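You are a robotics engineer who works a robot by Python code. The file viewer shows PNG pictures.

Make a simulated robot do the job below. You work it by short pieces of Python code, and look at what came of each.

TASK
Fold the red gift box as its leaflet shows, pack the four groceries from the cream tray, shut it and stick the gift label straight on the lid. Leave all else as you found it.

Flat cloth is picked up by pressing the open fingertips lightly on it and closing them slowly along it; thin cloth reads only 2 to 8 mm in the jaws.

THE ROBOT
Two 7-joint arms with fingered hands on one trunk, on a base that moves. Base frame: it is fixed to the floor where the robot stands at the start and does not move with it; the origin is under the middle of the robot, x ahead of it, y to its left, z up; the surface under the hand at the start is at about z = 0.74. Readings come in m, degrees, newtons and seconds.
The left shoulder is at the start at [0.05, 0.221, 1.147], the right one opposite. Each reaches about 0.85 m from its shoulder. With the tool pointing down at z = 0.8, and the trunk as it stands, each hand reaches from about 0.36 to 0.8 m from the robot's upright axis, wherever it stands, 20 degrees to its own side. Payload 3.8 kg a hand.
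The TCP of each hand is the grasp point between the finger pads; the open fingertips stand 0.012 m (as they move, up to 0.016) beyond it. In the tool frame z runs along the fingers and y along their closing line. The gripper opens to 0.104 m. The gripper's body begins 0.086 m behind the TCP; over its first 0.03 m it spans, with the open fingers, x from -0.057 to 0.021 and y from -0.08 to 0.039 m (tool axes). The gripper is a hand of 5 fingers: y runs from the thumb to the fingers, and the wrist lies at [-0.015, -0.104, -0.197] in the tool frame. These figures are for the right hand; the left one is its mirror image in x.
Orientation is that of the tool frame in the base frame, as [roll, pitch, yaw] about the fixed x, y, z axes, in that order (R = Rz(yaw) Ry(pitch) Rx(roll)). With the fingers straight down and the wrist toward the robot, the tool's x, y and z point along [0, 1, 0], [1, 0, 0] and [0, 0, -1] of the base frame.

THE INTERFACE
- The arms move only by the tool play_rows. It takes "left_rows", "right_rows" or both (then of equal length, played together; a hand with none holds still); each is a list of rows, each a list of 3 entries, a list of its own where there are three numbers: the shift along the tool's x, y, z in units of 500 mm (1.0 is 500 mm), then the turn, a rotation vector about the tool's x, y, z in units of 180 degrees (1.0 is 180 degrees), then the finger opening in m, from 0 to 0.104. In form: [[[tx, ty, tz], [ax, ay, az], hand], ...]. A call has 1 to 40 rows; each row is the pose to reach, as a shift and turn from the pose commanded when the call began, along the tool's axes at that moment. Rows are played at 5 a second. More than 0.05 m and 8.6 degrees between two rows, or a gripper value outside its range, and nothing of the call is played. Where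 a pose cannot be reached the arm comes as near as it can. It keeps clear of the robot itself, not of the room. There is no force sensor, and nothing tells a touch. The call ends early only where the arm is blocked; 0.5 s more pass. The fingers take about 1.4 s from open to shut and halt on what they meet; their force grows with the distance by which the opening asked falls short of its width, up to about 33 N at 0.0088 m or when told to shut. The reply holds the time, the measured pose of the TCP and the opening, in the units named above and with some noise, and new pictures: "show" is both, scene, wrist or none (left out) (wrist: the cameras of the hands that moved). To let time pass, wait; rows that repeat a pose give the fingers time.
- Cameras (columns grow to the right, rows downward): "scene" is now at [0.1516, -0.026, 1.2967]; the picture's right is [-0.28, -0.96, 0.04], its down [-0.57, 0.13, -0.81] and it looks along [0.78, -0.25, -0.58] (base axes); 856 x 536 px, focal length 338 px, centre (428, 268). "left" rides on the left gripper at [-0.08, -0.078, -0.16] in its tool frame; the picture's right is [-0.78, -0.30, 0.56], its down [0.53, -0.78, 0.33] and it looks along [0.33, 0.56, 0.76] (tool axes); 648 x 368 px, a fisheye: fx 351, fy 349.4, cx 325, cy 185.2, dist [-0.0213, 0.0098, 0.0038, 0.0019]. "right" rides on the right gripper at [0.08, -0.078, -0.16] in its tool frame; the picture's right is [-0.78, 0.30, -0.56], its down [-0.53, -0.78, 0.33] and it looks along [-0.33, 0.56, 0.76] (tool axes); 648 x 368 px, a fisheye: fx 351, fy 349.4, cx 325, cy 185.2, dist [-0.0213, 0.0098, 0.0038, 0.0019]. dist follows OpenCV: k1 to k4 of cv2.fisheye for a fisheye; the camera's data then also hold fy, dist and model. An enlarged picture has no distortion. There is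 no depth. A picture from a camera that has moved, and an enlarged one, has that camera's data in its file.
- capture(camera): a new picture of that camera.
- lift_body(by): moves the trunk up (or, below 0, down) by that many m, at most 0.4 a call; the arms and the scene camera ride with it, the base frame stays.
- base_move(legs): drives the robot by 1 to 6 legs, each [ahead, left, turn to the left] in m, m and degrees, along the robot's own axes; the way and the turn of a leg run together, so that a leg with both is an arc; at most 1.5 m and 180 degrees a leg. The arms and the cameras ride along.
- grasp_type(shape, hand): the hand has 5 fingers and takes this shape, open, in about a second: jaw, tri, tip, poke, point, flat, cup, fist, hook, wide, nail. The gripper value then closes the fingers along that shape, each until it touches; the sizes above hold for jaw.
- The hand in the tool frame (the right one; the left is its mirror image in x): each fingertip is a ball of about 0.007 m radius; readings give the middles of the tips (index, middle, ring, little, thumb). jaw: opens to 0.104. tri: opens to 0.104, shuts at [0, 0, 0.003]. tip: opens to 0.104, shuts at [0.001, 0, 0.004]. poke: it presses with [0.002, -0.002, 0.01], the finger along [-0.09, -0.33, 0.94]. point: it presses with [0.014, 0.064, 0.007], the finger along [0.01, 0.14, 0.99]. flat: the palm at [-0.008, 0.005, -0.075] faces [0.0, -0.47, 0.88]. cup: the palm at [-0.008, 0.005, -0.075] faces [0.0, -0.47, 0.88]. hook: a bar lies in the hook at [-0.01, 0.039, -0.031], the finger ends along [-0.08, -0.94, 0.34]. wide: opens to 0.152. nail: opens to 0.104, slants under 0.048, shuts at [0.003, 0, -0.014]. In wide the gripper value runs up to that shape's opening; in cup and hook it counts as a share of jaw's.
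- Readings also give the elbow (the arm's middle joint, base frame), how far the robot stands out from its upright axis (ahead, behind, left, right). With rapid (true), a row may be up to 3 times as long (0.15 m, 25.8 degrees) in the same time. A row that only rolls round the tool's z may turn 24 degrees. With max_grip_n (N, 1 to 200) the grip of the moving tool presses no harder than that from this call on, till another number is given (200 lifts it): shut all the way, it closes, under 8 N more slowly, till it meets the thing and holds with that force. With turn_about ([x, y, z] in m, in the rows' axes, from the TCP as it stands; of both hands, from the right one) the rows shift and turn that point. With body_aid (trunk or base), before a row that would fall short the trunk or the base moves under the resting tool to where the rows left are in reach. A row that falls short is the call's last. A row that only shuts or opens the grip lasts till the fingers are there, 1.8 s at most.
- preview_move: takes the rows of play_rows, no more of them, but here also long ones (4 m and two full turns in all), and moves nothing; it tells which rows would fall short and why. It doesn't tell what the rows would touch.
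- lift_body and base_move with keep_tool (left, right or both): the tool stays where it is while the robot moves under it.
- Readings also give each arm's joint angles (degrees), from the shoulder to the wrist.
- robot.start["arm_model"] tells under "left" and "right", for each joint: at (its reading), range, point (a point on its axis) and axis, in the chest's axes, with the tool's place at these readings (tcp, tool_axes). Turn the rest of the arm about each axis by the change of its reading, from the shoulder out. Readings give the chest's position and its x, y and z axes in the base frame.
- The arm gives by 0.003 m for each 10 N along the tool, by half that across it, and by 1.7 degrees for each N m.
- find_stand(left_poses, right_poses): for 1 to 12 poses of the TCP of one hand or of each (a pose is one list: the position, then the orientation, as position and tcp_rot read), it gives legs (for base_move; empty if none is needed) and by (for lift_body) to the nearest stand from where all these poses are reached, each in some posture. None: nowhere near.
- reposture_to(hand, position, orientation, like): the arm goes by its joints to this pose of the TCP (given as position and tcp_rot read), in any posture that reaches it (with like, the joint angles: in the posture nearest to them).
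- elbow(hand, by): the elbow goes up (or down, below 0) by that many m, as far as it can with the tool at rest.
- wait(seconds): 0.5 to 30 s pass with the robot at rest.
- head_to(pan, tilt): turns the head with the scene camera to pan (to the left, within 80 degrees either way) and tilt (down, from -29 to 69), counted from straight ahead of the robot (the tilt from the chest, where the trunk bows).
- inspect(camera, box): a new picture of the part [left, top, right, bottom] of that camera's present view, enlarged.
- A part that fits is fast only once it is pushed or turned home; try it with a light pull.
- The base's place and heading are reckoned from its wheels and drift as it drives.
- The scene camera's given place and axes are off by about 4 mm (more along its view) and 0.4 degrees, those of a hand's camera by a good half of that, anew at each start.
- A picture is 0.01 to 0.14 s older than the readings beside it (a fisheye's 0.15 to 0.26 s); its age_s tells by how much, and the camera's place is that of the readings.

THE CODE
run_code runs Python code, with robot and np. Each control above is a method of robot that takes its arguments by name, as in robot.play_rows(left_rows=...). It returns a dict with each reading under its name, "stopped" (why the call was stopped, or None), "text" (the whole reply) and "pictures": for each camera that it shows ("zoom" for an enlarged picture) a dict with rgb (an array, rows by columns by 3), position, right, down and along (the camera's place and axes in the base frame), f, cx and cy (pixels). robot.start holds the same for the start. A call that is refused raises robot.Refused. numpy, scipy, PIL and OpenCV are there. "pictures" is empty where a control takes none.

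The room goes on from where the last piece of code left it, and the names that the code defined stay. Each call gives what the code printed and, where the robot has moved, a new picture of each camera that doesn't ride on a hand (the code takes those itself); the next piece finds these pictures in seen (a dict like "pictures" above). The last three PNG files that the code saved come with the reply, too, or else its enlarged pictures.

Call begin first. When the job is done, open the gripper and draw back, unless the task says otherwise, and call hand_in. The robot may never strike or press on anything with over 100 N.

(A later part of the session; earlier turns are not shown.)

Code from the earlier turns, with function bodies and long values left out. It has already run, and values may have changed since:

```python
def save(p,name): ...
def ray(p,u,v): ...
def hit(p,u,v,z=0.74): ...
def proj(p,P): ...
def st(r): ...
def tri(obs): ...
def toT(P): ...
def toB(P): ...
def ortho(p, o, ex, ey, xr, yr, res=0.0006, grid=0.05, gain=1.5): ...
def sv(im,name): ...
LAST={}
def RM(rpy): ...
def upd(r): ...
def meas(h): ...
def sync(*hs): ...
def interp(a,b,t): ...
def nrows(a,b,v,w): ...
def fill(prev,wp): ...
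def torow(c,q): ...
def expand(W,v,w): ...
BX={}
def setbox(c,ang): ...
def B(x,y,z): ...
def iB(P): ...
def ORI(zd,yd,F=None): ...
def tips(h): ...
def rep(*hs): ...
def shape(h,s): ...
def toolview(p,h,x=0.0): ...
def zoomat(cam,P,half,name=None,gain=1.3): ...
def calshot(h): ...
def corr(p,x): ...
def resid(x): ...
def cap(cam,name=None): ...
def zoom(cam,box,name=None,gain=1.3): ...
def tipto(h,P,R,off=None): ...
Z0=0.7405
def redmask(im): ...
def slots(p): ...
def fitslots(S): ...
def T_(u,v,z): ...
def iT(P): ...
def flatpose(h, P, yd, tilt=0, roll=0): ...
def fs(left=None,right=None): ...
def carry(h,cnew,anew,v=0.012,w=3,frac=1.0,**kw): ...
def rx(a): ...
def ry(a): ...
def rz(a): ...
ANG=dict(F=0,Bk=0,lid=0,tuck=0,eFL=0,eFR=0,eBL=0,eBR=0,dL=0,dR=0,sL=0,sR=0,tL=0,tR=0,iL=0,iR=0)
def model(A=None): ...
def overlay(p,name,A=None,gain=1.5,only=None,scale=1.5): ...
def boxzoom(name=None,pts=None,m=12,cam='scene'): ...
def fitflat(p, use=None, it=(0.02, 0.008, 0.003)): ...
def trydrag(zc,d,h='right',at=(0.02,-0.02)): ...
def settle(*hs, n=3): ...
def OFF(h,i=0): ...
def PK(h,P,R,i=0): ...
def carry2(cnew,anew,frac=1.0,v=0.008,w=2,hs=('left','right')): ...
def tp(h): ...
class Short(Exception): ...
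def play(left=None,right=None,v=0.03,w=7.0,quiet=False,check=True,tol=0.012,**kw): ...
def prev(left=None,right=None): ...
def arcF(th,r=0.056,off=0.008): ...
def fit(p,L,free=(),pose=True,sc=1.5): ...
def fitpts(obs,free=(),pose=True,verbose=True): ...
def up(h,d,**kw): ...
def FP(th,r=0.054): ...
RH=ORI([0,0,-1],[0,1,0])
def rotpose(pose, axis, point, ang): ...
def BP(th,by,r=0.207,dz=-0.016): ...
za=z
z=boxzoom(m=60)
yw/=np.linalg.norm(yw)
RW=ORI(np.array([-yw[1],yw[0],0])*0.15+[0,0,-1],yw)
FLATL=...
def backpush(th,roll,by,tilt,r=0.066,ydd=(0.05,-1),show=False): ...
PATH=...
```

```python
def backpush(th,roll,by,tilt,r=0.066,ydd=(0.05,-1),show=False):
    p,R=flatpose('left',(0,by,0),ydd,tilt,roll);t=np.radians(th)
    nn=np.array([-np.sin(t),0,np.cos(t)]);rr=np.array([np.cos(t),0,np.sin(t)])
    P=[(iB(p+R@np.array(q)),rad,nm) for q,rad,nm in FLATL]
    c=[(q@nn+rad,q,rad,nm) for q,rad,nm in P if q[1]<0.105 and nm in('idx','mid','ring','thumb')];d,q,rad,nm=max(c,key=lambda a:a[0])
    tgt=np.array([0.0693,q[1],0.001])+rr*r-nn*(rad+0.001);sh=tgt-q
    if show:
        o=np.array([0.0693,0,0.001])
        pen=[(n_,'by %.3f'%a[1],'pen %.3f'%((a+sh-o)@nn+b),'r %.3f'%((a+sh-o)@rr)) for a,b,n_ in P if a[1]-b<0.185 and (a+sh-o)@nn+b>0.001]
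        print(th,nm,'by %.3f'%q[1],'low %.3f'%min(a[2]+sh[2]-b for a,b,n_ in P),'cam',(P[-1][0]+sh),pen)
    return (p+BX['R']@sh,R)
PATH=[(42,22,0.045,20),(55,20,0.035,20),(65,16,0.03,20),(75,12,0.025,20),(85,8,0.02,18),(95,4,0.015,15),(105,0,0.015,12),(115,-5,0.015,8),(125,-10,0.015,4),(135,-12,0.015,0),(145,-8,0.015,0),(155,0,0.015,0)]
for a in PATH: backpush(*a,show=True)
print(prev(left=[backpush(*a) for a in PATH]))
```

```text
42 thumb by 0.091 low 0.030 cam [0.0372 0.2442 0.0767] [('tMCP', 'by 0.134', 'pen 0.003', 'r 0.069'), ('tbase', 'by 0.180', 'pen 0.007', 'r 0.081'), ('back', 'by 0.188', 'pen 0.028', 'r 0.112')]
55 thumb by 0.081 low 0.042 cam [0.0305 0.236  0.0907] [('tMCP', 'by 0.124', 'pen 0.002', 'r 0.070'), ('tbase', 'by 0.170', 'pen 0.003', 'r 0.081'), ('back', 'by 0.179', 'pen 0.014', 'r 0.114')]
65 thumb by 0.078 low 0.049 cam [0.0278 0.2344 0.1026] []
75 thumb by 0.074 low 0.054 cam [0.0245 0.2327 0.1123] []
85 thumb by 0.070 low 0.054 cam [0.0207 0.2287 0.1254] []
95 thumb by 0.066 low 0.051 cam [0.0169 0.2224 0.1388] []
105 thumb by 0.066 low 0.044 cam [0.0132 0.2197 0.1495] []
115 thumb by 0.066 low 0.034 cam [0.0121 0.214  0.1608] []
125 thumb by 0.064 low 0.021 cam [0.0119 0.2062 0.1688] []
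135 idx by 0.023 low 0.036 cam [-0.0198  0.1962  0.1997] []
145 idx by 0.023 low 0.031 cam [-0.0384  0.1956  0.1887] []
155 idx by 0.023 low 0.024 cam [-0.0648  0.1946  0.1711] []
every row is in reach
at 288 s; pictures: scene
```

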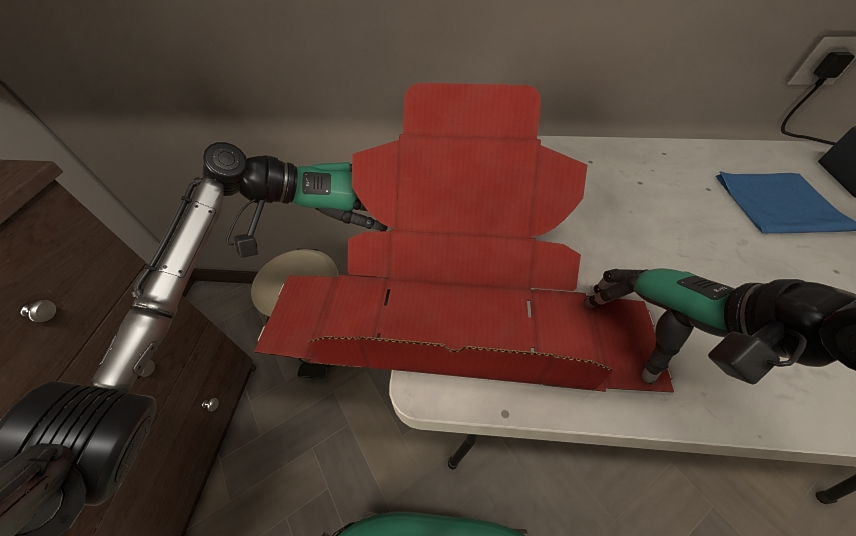

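```python
play(left=[backpush(35,22,0.06,20,r=0.075)]+[backpush(*a) for a in PATH[:8]],v=0.01,w=5)
tp('left');tp('right');ANG['Bk']=115;z=boxzoom(m=60);overlay(z,'a.png')
```

```text
left box [0.0839 0.1146 0.0102] err [ 0.0011 -0.0023  0.0033] rot 0.2 g 0.0 j [48.5, 29.5, -22.5, 93.8, 81.6, -92.8, -53.7] elb [-0.1866  0.3459  0.0823]
left [[0.079, 0.0242, 0.0466], [0.1009, 0.0129, 0.0436], [0.1237, 0.0239, 0.0448], [0.1458, 0.0472, 0.0517], [0.0482, 0.0639, 0.0681]]
right [[0.0474, -0.1848, 0.0124], [0.056, -0.2004, 0.0102], [0.0639, -0.2154, 0.0126], [0.0701, -0.2324, 0.0275], [-0.0474, -0.2391, 0.0079]]
at 293 s; pictures: scene, a.png
```

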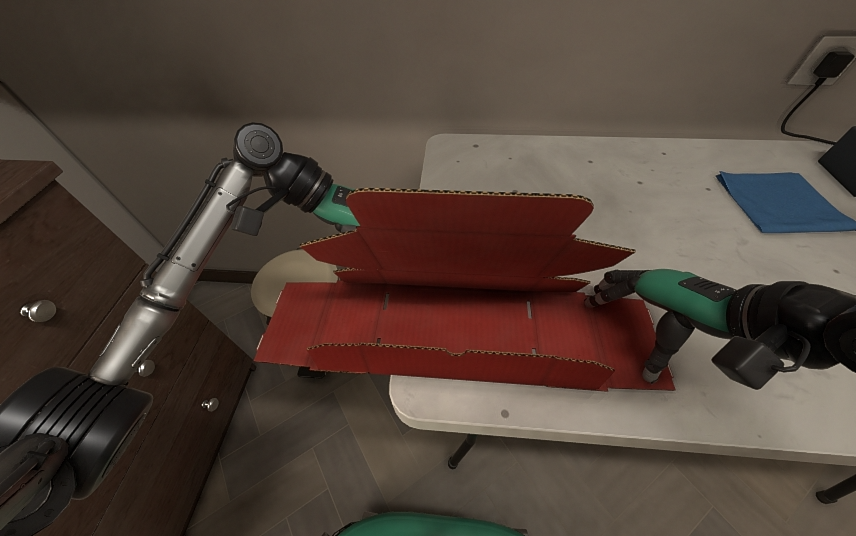

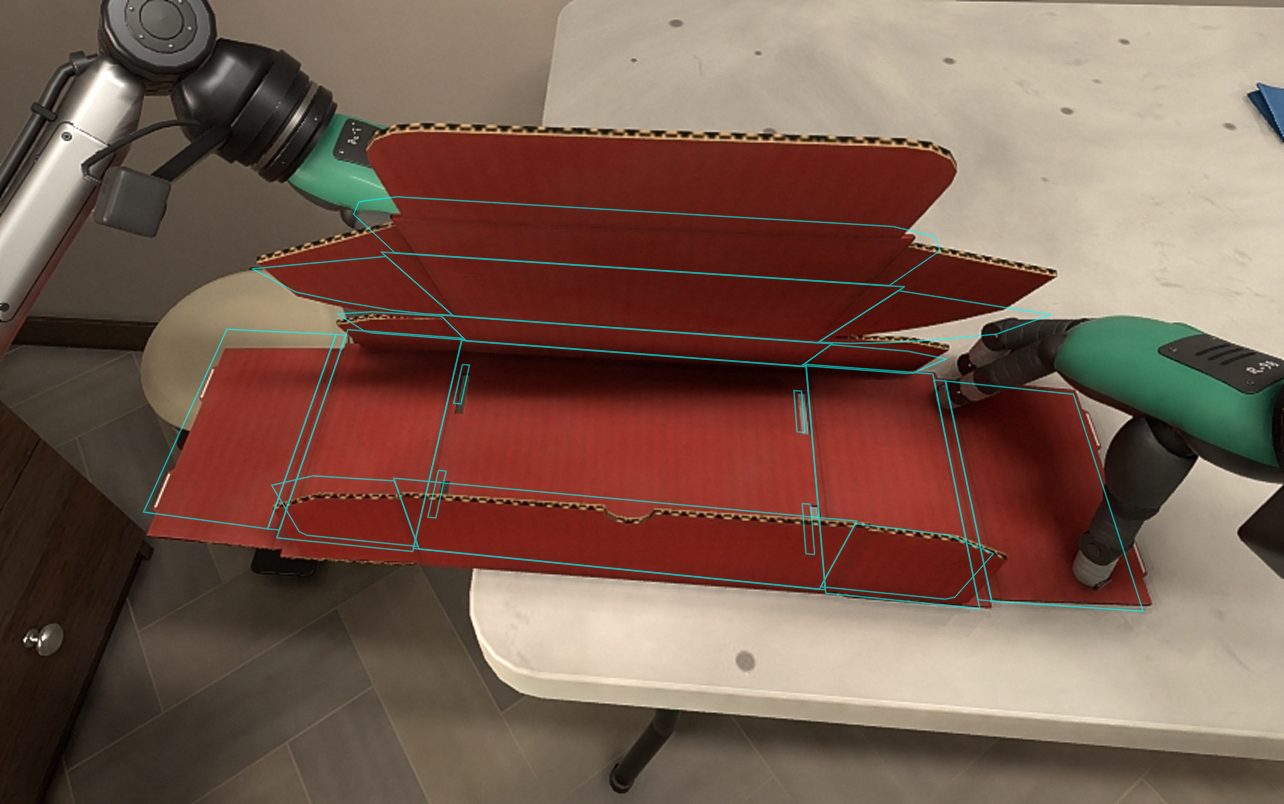

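```python
ANG['Bk']=107
fit(z,[(148,535,'iL',3),(223,349,'iL',2),(1152,604,'iR',3),(990,606,'sR',3),(280,556,'sL',3),(257,261,'dL',5),(1055,272,'dR',5),(913,238,'lid',1)],free=['Bk'])
play(left=[backpush(*a) for a in PATH[7:11]],v=0.008,w=4)
tp('left');tp('right');ANG['Bk']=143;z=boxzoom(m=60);overlay(z,'a.png')
```

```text
box [ 0.1219 -0.0745] yaw 0.6 {'Bk': 110.1} res [-3.3  1.3 -1.5 -1.4 -0.5 -1.9  0.6 -1.   0.8  1.7  0.7 -5.4  0.7  1.6  1.   2.8]
left box [0.0218 0.1179 0.0227] err [-0.0005 -0.0027  0.0036] rot 0.8 g 0.0 j [42.7, 34.9, -22.8, 111.0, 80.1, -96.2, -38.8] elb [-0.1985  0.3829  0.0815]
left [[0.0203, 0.0235, 0.0468], [0.0403, 0.0127, 0.0415], [0.0632, 0.0235, 0.0426], [0.0859, 0.0457, 0.0509], [-0.0103, 0.0603, 0.0773]]
right [[0.0409, -0.1857, 0.0101], [0.0521, -0.198, 0.0097], [0.0591, -0.2151, 0.0104], [0.0648, -0.2319, 0.0261], [-0.0535, -0.2332, 0.0074]]
at 296 s; pictures: scene, a.png
```

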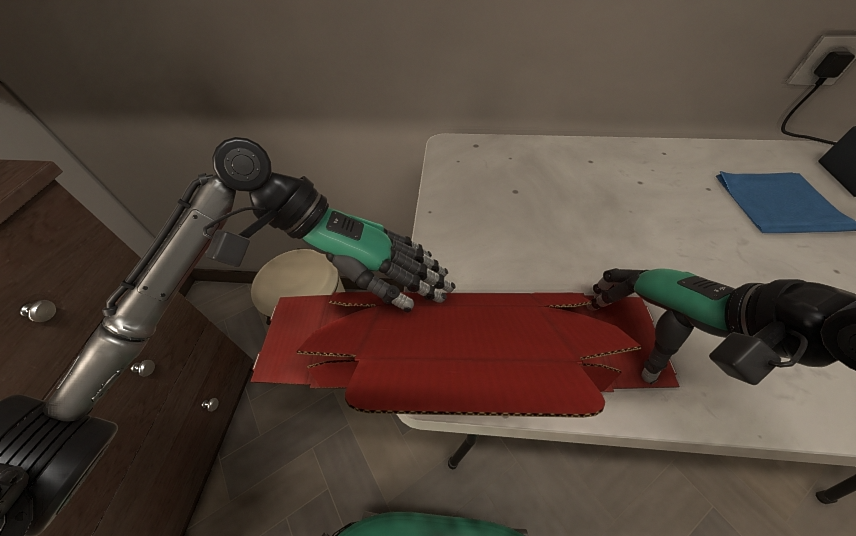

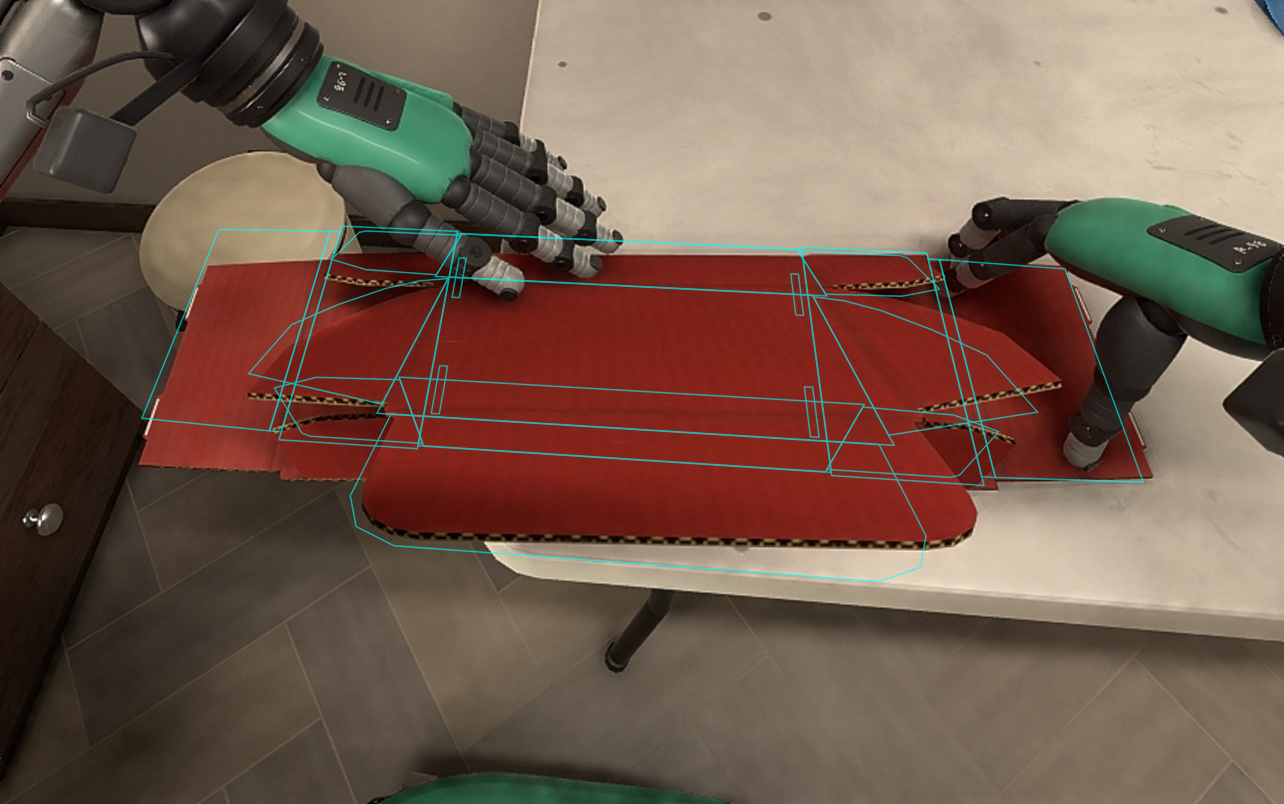

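```python
ANG['Bk']=133
fit(z,[(139,464,'iL',3),(208,265,'iL',2),(1153,476,'iR',3),(997,488,'sR',3),(280,478,'sL',3),(248,395,'dL',5),(1061,384,'dR',5)],free=['Bk'])
play(left=[backpush(135,-12,0.015,0),backpush(145,-8,0.015,0),backpush(155,0,0.015,0,r=0.064),backpush(159,0,0.015,0,r=0.064)],v=0.008,w=4)
tp('left');tp('right');ANG['Bk']=152;z=boxzoom(m=60);overlay(z,'a.png')
```

```text
box [ 0.1112 -0.0778] yaw 3.9 {'Bk': 139.0} res [-1.9  0.7 -1.8 -1.6  0.1 -1.2  0.7 -0.9  0.9  1.2  0.5 -2.4  0.8  2.3]
left box [0.0186 0.117  0.0164] err [ 0.     -0.0037  0.01  ] rot 2.9 g 0.0 j [32.3, 39.2, -18.6, 122.6, 75.6, -87.6, -38.0] elb [-0.2069  0.4171  0.0745]
left [[0.0136, 0.016, 0.0541], [0.0348, 0.0126, 0.0408], [0.0573, 0.0236, 0.0445], [0.0786, 0.0463, 0.0551], [-0.0125, 0.0576, 0.0695]]
right [[0.042, -0.1837, 0.0097], [0.0525, -0.1986, 0.0108], [0.0578, -0.2152, 0.0103], [0.0625, -0.2322, 0.026], [-0.0565, -0.228, 0.0081]]
at 298 s; pictures: scene, a.png
```

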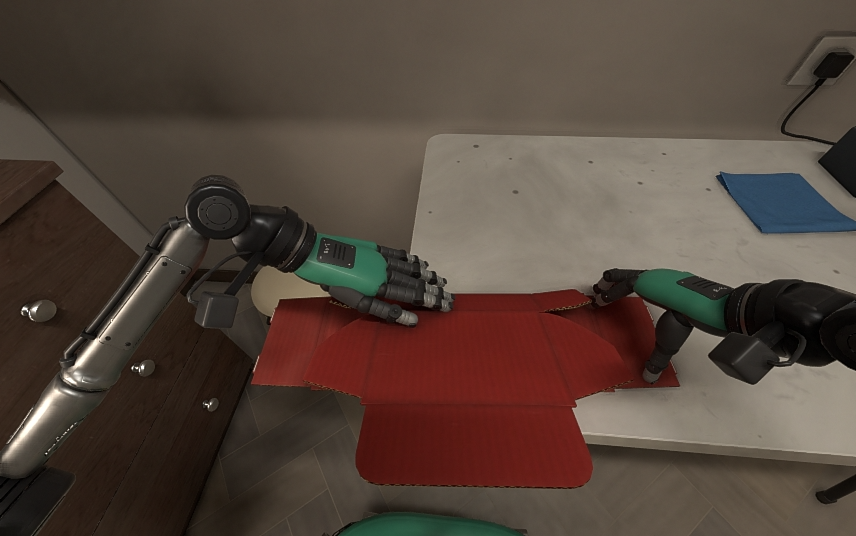

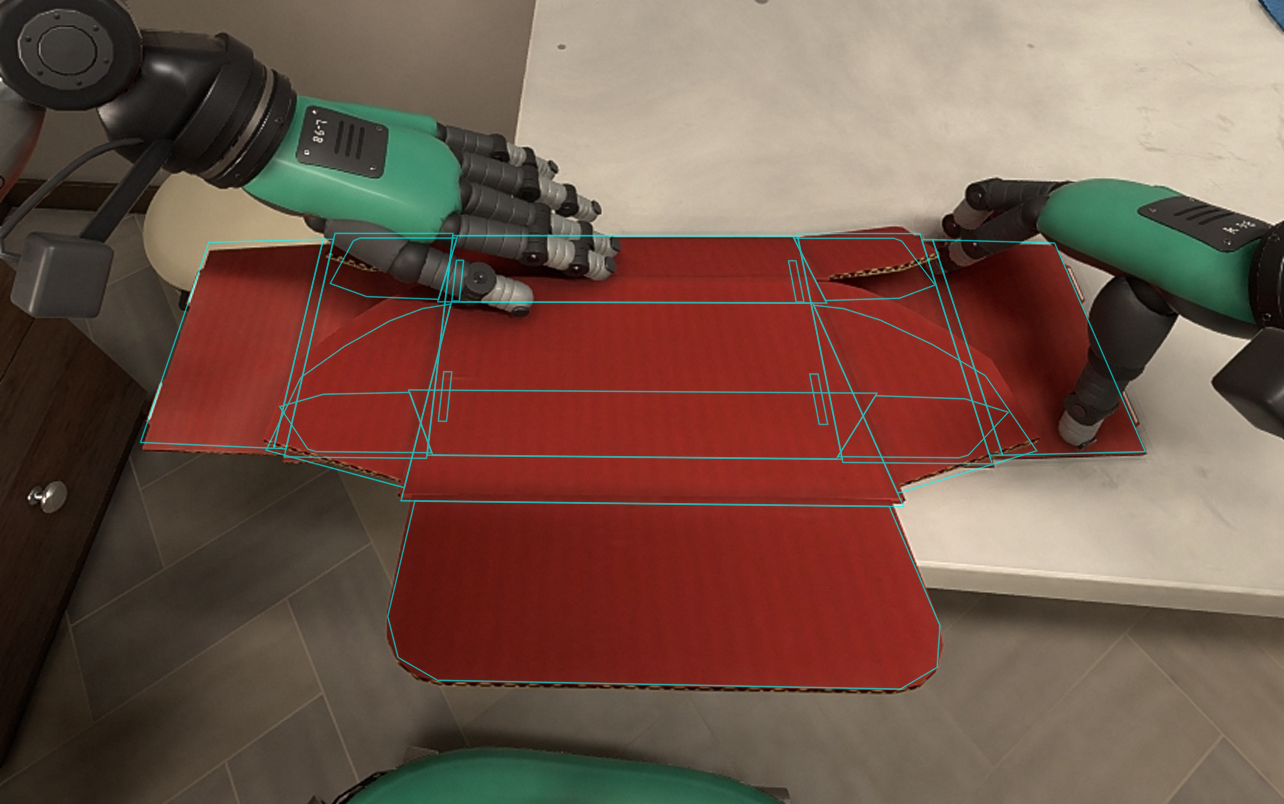

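```python
play(left=[flatpose('left',(0.026,0.015,0.028),(0.05,-1),0,-8),flatpose('left',(0.014,0.015,0.02),(0.05,-1),-4,-14)],v=0.004,w=3,tol=0.03)
tp('left');ANG.update(Bk=155,lid=-6);z=boxzoom(m=40);overlay(z,'a.png')
```

```text
left box [-0.0004  0.1168  0.0213] err [ 0.0048 -0.0046  0.0107] rot 4.0 g 0.0 j [37.1, 37.2, -21.2, 117.9, 81.0, -95.6, -28.9] elb [-0.1865  0.4046  0.0772]
left [[0.004, 0.017, 0.052], [0.025, 0.0107, 0.0389], [0.0458, 0.0236, 0.0357], [0.0685, 0.0466, 0.042], [-0.022, 0.0569, 0.0745]]
at 300 s; pictures: scene, a.png
```

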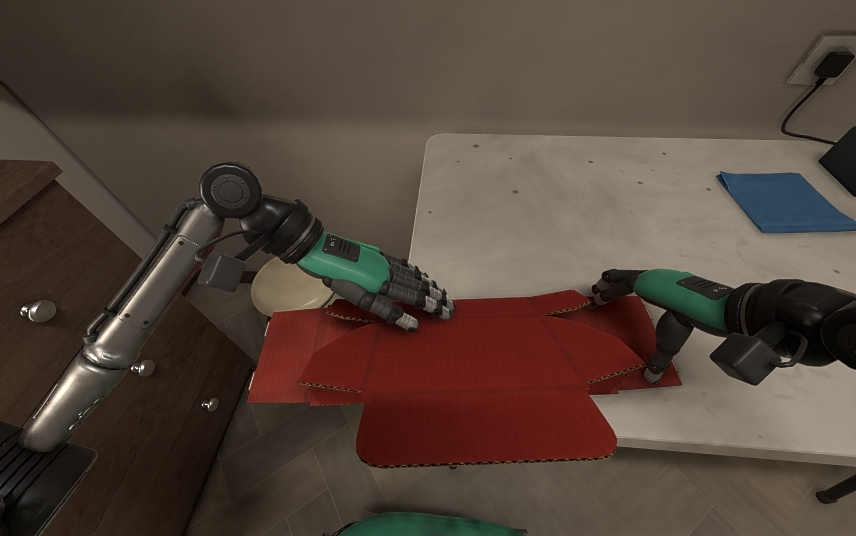

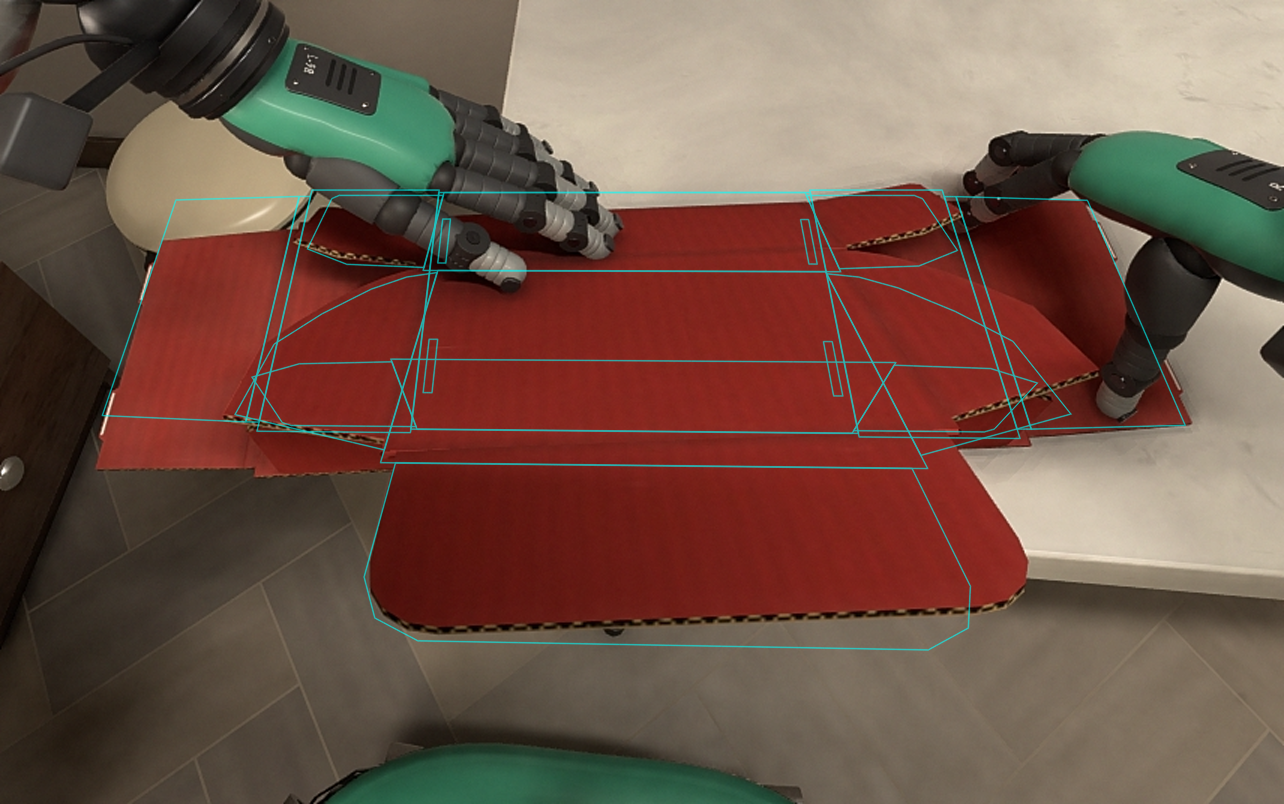

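```python
ANG.update(Bk=142,lid=0)
fit(z,[(96,469,'iL',3),(164,239,'iL',2),(1192,423,'iR',3),(1029,445,'sR',3),(255,476,'sL',3),(224,416,'dL',5),(1098,374,'dR',5),(386,456,'lid',2),(962,430,'lid',1),(961,214,'eBR',3),(296,241,'eBL',3),(846,248,'Bk',1)],free=['Bk','lid','eBR','eBL'])
overlay(z,'a.png');tp('left');tp('right')
cap('right','b.png');zoomat('right',B(0.04,-0.14,0.02),70,'c.png')
```

```text
box [ 0.0992 -0.0795] yaw 6.8 {'Bk': 140.0, 'lid': 6.8, 'eBR': -8.0, 'eBL': -8.4} res [-1.7 -0.7 -2.9 -1.1  0.  -0.1  1.2 -0.3  0.9  0.2  1.2  0.3  0.8 -1.4 -0.6 -0.5 -1.1  1.1  0.9 -0.1 -0.4 -0.   1.2  0.5]
left [[0.017, 0.017, 0.052], [0.0377, 0.0097, 0.0389], [0.0591, 0.0216, 0.0357], [0.0829, 0.0433, 0.042], [-0.007, 0.0581, 0.0745]]
right [[0.0466, -0.1856, 0.0101], [0.0535, -0.1979, 0.01], [0.0589, -0.217, 0.0101], [0.0629, -0.2342, 0.0259], [-0.0558, -0.2276, 0.0076]]
at 300 s; pictures: a.png, b.png, c.png
```

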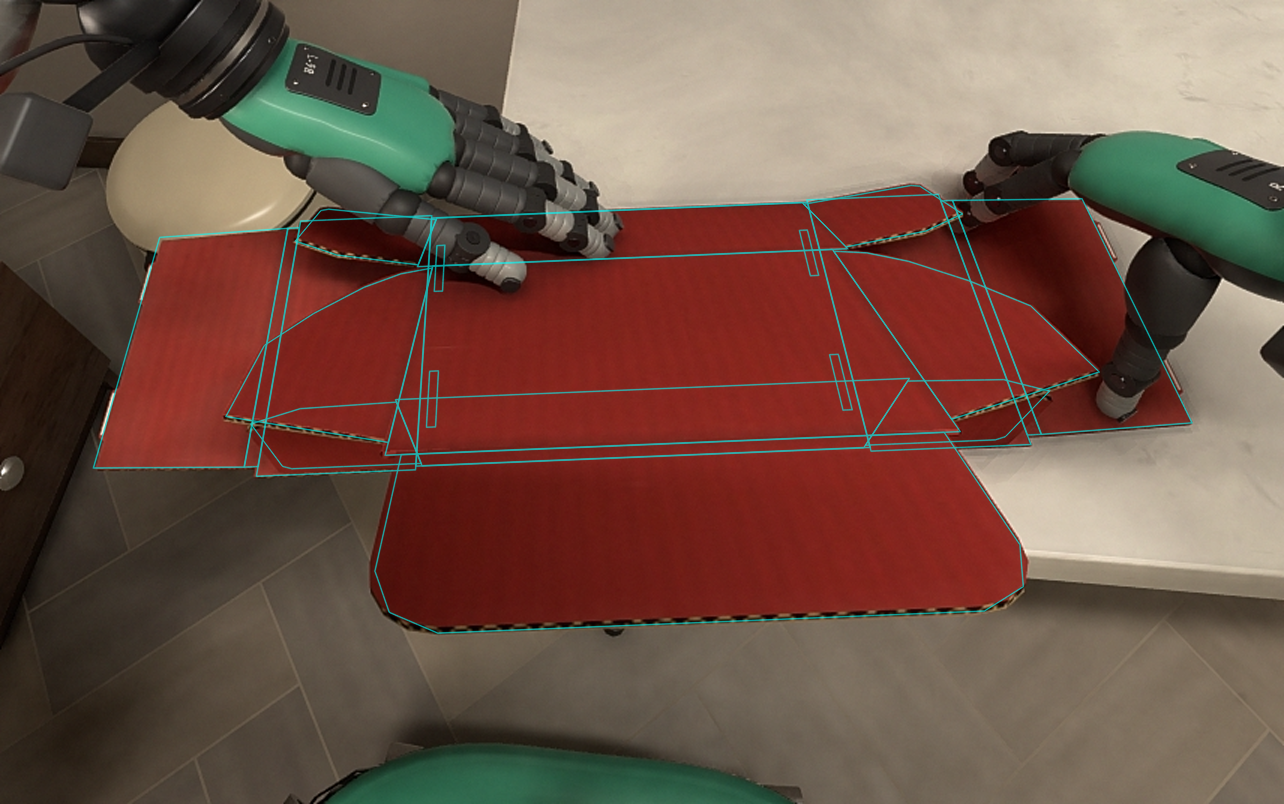

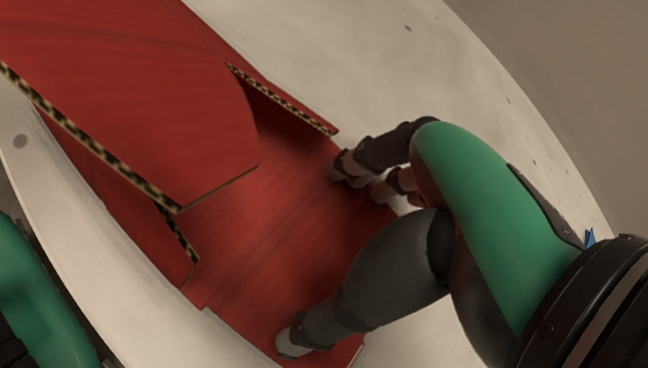

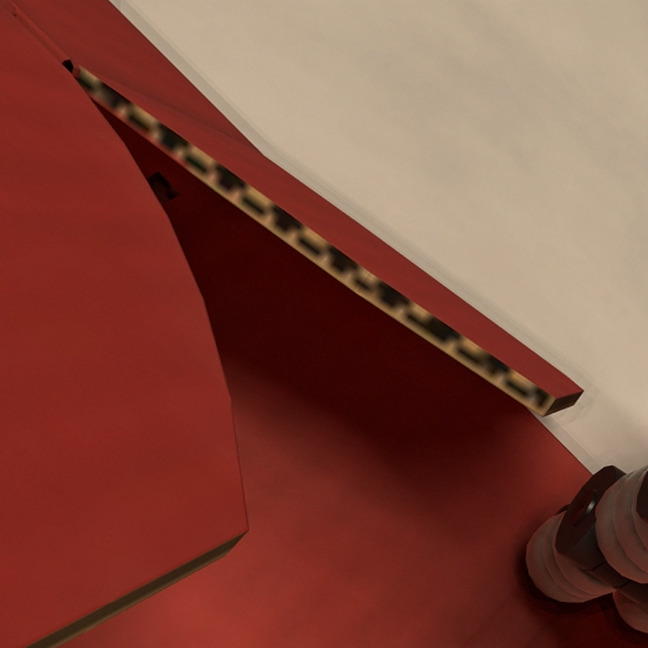

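```python
play(left=[backpush(145,-8,0.015,0,r=0.058)],v=0.006,w=3,tol=0.03,quiet=True)
play(left=[backpush(*a) for a in PATH[9:1:-1]],v=0.012,w=5)
ANG.update(Bk=82,lid=2,eBR=0,eBL=0);z=boxzoom(m=40);overlay(z,'a.png')
```

```text
left box [0.1552 0.1198 0.0051] err [ 0.0006 -0.0025 -0.0003] rot 0.3 g 0.0 j [28.8, 31.8, -9.6, 107.5, 77.5, -69.2, -63.7] elb [-0.1842  0.3985  0.0533]
at 306 s; pictures: scene, a.png
```

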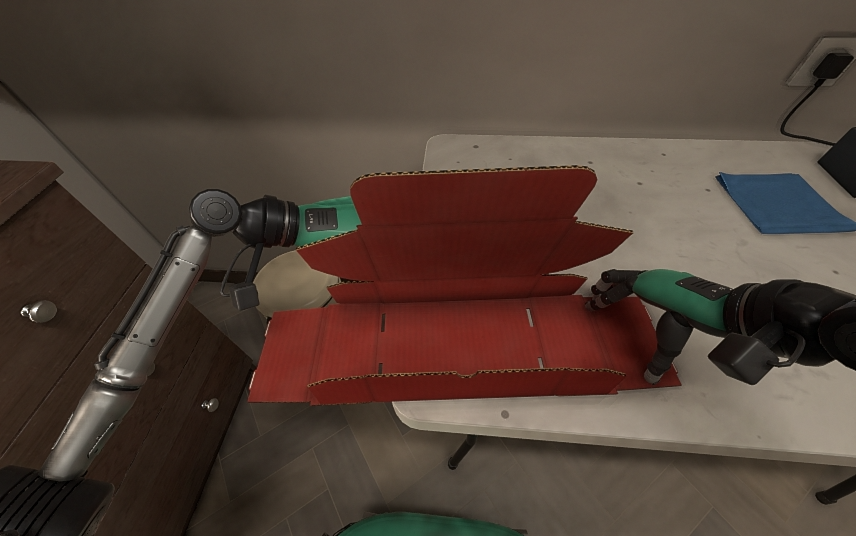

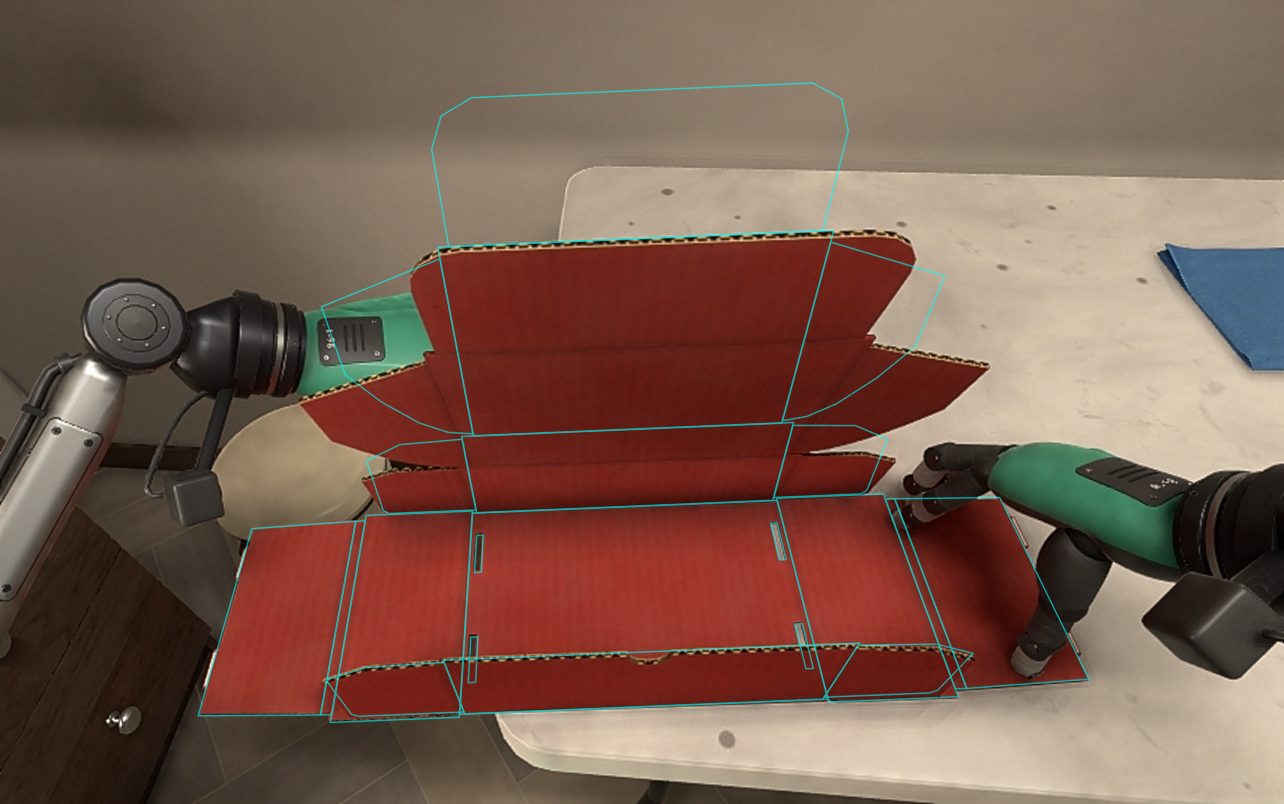

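```python
ANG.update(Bk=103,lid=5)
fit(z,[(199,715,'iL',3),(252,528,'iL',2),(1087,680,'iR',3),(957,697,'sR',3),(331,721,'sL',3),(300,401,'dL',5),(989,366,'dR',5),(425,352,'lid',2),(874,336,'lid',1),(894,460,'eBR',3),(363,480,'eBL',3),(805,453,'Bk',1),(973,655,'eFR',3),(325,681,'eFL',3)],free=['Bk','lid','eBR','eBL','F'])
upd(robot.wait(seconds=15))
z=boxzoom(m=40);overlay(z,'a.png')
```

```text
box [ 0.0995 -0.0792] yaw 6.7 {'Bk': 101.0, 'lid': 2.8, 'eBR': -2.1, 'eBL': -2.7, 'F': 92.5} res [-0.7 -0.4  0.  -0.2  1.  -0.3  0.4 -0.1 -0.7  0.2  0.1 -1.1 -0.2 -1.2  0.1  1.7  0.2  0.1  1.  -0.3 -0.1 -0.  -1.7  1.   0.2  0.2  0.1 -0.2]
at 321 s; pictures: scene, a.png
```

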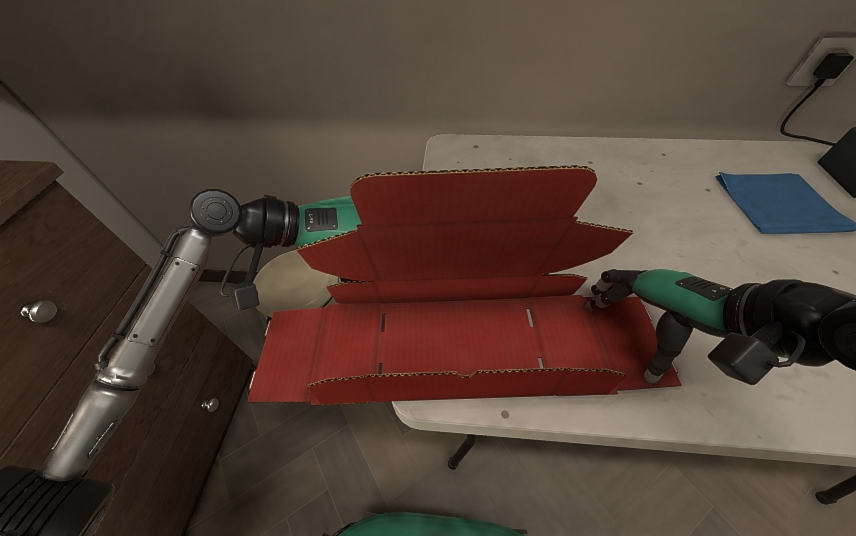

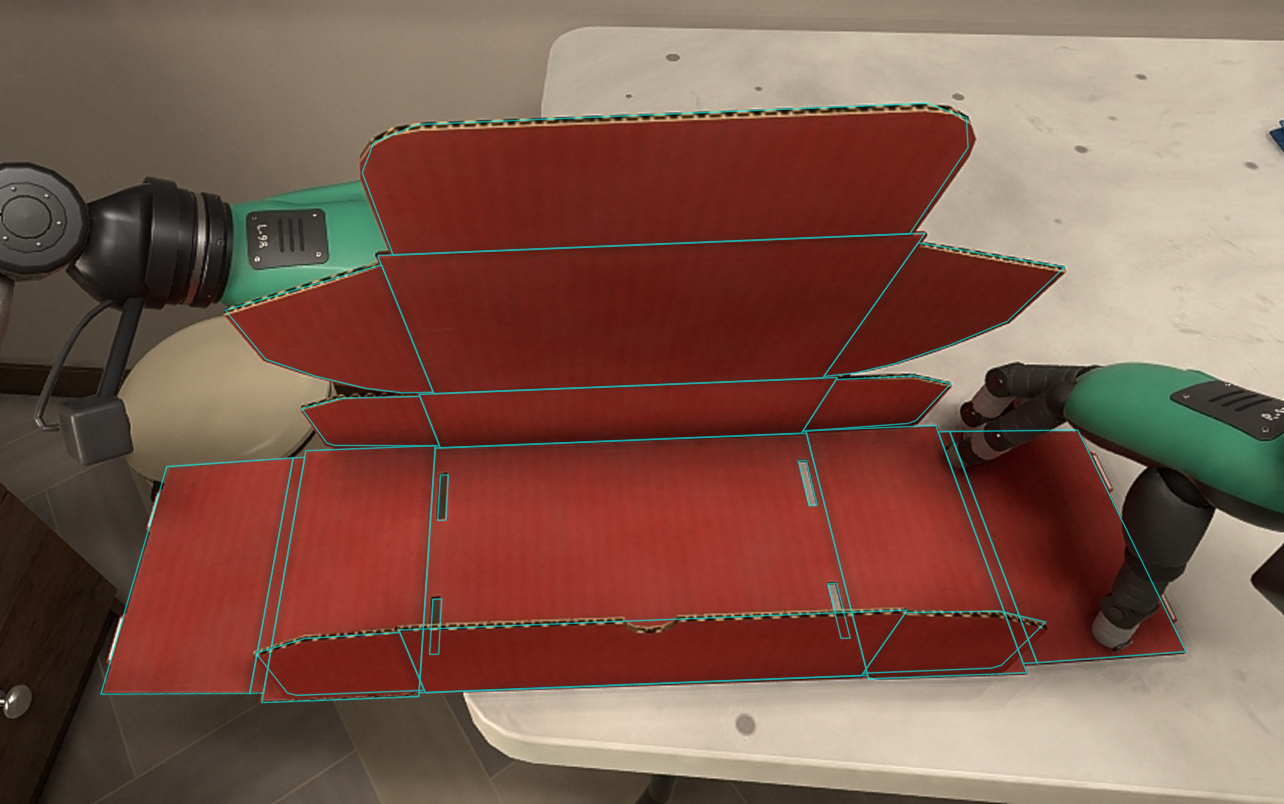

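```python
ydd=(0.5,-1)
W=[flatpose('left',(0.15,0.03,0.07),(0.05,-1),20,16),flatpose('left',(0.14,0.2,0.08),(0.05,-1),15,8),flatpose('left',(0.05,0.205,0.1),(0.2,-1),10,0),flatpose('left',(-0.03,0.2,0.13),(0.3,-1),10),flatpose('left',(-0.02,0.01,0.13),ydd,10)]
print(prev(left=W))
play(left=W);tp('left')
z=boxzoom(m=40);overlay(z,'a.png')
```

```text
left hand would fall short: row 5 (row 5: joint 4 at its end (1 is at the shoulder); short by 0.192 m and 9.0 degrees; the last pose is in reach with the trunk moved by 0.1 m; with body_aid the robot looks for a place from which the rows are in reach)
Traceback (most recent call last):
  File "code59", line 5, in <module>
    play(left=W);tp('left')
    ~~~~^^^^^^^^
  File "code35", line 10, in play
    if not t.startswith('every row'): raise Short('preview (chunk %d of %d rows): '%(i//40,N)+t.split('\nleft fingertips')[0].split('\nright fingertips')[0])
                                      ^^^^^^^^^^^^^^^^^^^^^^^^^^^^^^^^^^^^^^^^^^^^^^^^^^^^^^^^^^^^^^^^^^^^^^^^^^^^^^^^^^^^^^^^^^^^^^^^^^^^^^^^^^^^^^^^^^^^^^^
Short: preview (chunk 0 of 22 rows): left hand would fall short: row 16, 17, 18, 19, 20, 21, 22 (row 16: joint 4 at its end (1 is at the shoulder); short by 0.021 m and 1.0 degrees; the last pose is in reach with the trunk moved by 0.1 m; with body_aid the robot looks for a place from which the rows are in reach)
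at 321 s; pictures: scene
```

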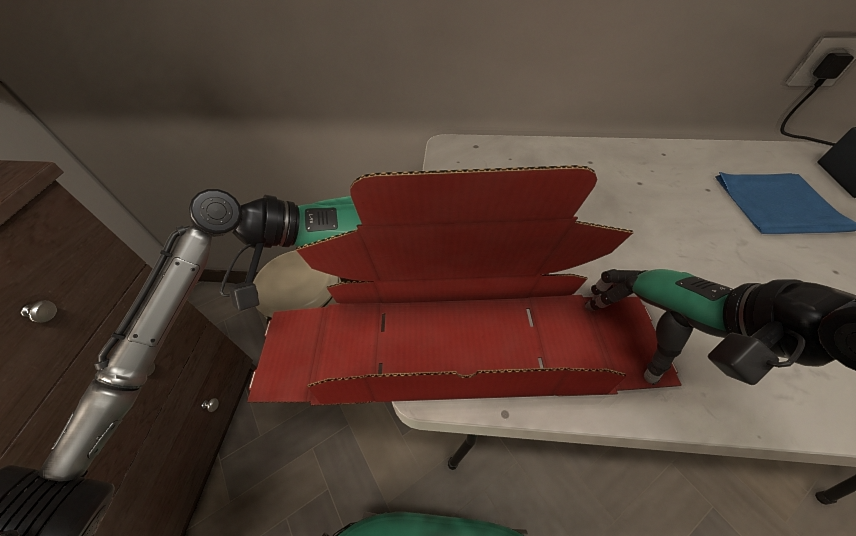

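```python
play(left=W[:3],quiet=True)
up('right',0.03,v=0.006,tol=0.02);sync('right')
r=upd(robot.lift_body(by=0.14));sync();rep()
r=upd(robot.base_move(legs=[[-0.06,0.0,0]]));sync();print(iT([*LAST['robot x, y, heading'][:2],Z0]),r['stopped'])
r=upd(robot.head_to(pan=0,tilt=46))
z=boxzoom(m=40);overlay(z,'a.png')
```

```text
left box [0.0232 0.2964 0.201 ] err [0. 0. 0.] rot 0.0 g 0.0 j [2.5, 47.2, 17.5, 113.3, 93.9, -90.7, -55.3] elb [-0.2951  0.4853  0.2555]
right box [-0.002  -0.2084  0.1662] err [0. 0. 0.] rot 0.0 g 0.0961 j [7.6, 48.7, -5.0, 127.0, 55.7, -74.6, 11.3] elb [-0.3805 -0.3951  0.2525]
[-0.3665 -0.0763  0.    ] None
at 330 s; pictures: scene, a.png
```

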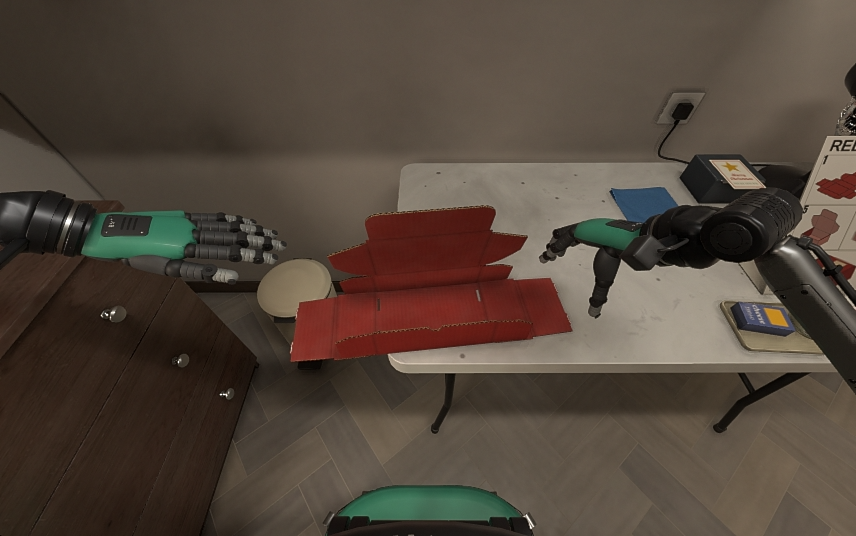

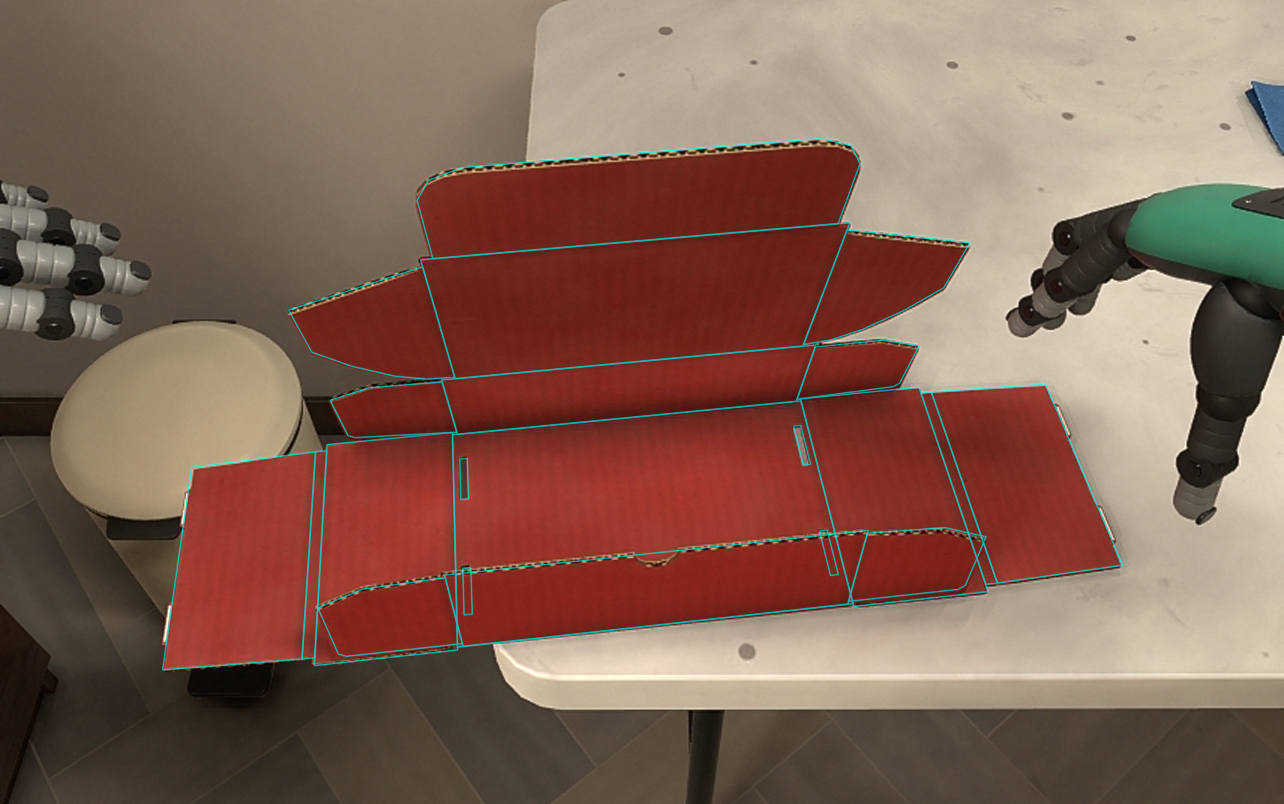

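```python
def holdwing(depth=0.002):
    yw=np.array([0.9,0.42,0]);yw/=np.linalg.norm(yw)
    RW=ORI(np.array([-yw[1],yw[0],0])*0.15+[0,0,-1],yw)
    play(right=[(B(0.0,-0.215,0.035),RW,0.095)],quiet=True);settle('right',n=2)
    play(right=[(B(0.0,-0.215,depth),RW)],v=0.006,tol=0.02)
holdwing()
ydd=(0.5,-1)
play(left=[flatpose('left',(-0.03,0.2,0.15),(0.3,-1),10),flatpose('left',(-0.02,0.01,0.12),ydd,10)])
play(left=[flatpose('left',(0.069,0.0,0.108),ydd,10)],v=0.012);tp('left')
za=boxzoom(m=60);overlay(za,'a.png',dict(Bk=75,lid=-5))
play(left=[flatpose('left',(-0.01,0.01,0.12),ydd,10)],v=0.02)
z=boxzoom(m=60);overlay(z,'b.png',dict(Bk=92))
```

```text
right box [ 0.004  -0.2146  0.0132] err [0.004  0.0004 0.0112] rot 1.8 g 0.0944 j [15.1, 38.0, -19.0, 94.3, 57.6, -55.6, -17.5] elb [-0.4061 -0.3435  0.2201]
left box [-0.0755  0.096   0.0857] err [-0.0019 -0.0005  0.0036] rot 0.3 g 0.0 j [-2.9, 24.8, -13.9, 125.9, 46.2, -68.4, -30.7] elb [-0.3942  0.3906  0.1804]
left box [0.0133 0.0859 0.0722] err [-0.0021 -0.0005  0.0021] rot 0.4 g 0.0 j [13.4, 20.4, -16.5, 106.6, 49.6, -68.4, -36.2] elb [-0.3187  0.3575  0.177 ]
left [[0.0428, -0.0007, 0.1124], [0.067, -0.0003, 0.11], [0.0829, 0.0187, 0.113], [0.0911, 0.0502, 0.12], [-0.0025, 0.0256, 0.1285]]
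left box [-0.065   0.0983  0.085 ] err [-0.0014  0.0019  0.0029] rot 0.3 g 0.0 j [-1.5, 24.5, -13.5, 124.2, 47.1, -68.5, -31.7] elb [-0.388   0.3874  0.1772]
at 341 s; pictures: scene, a.png, b.png
```

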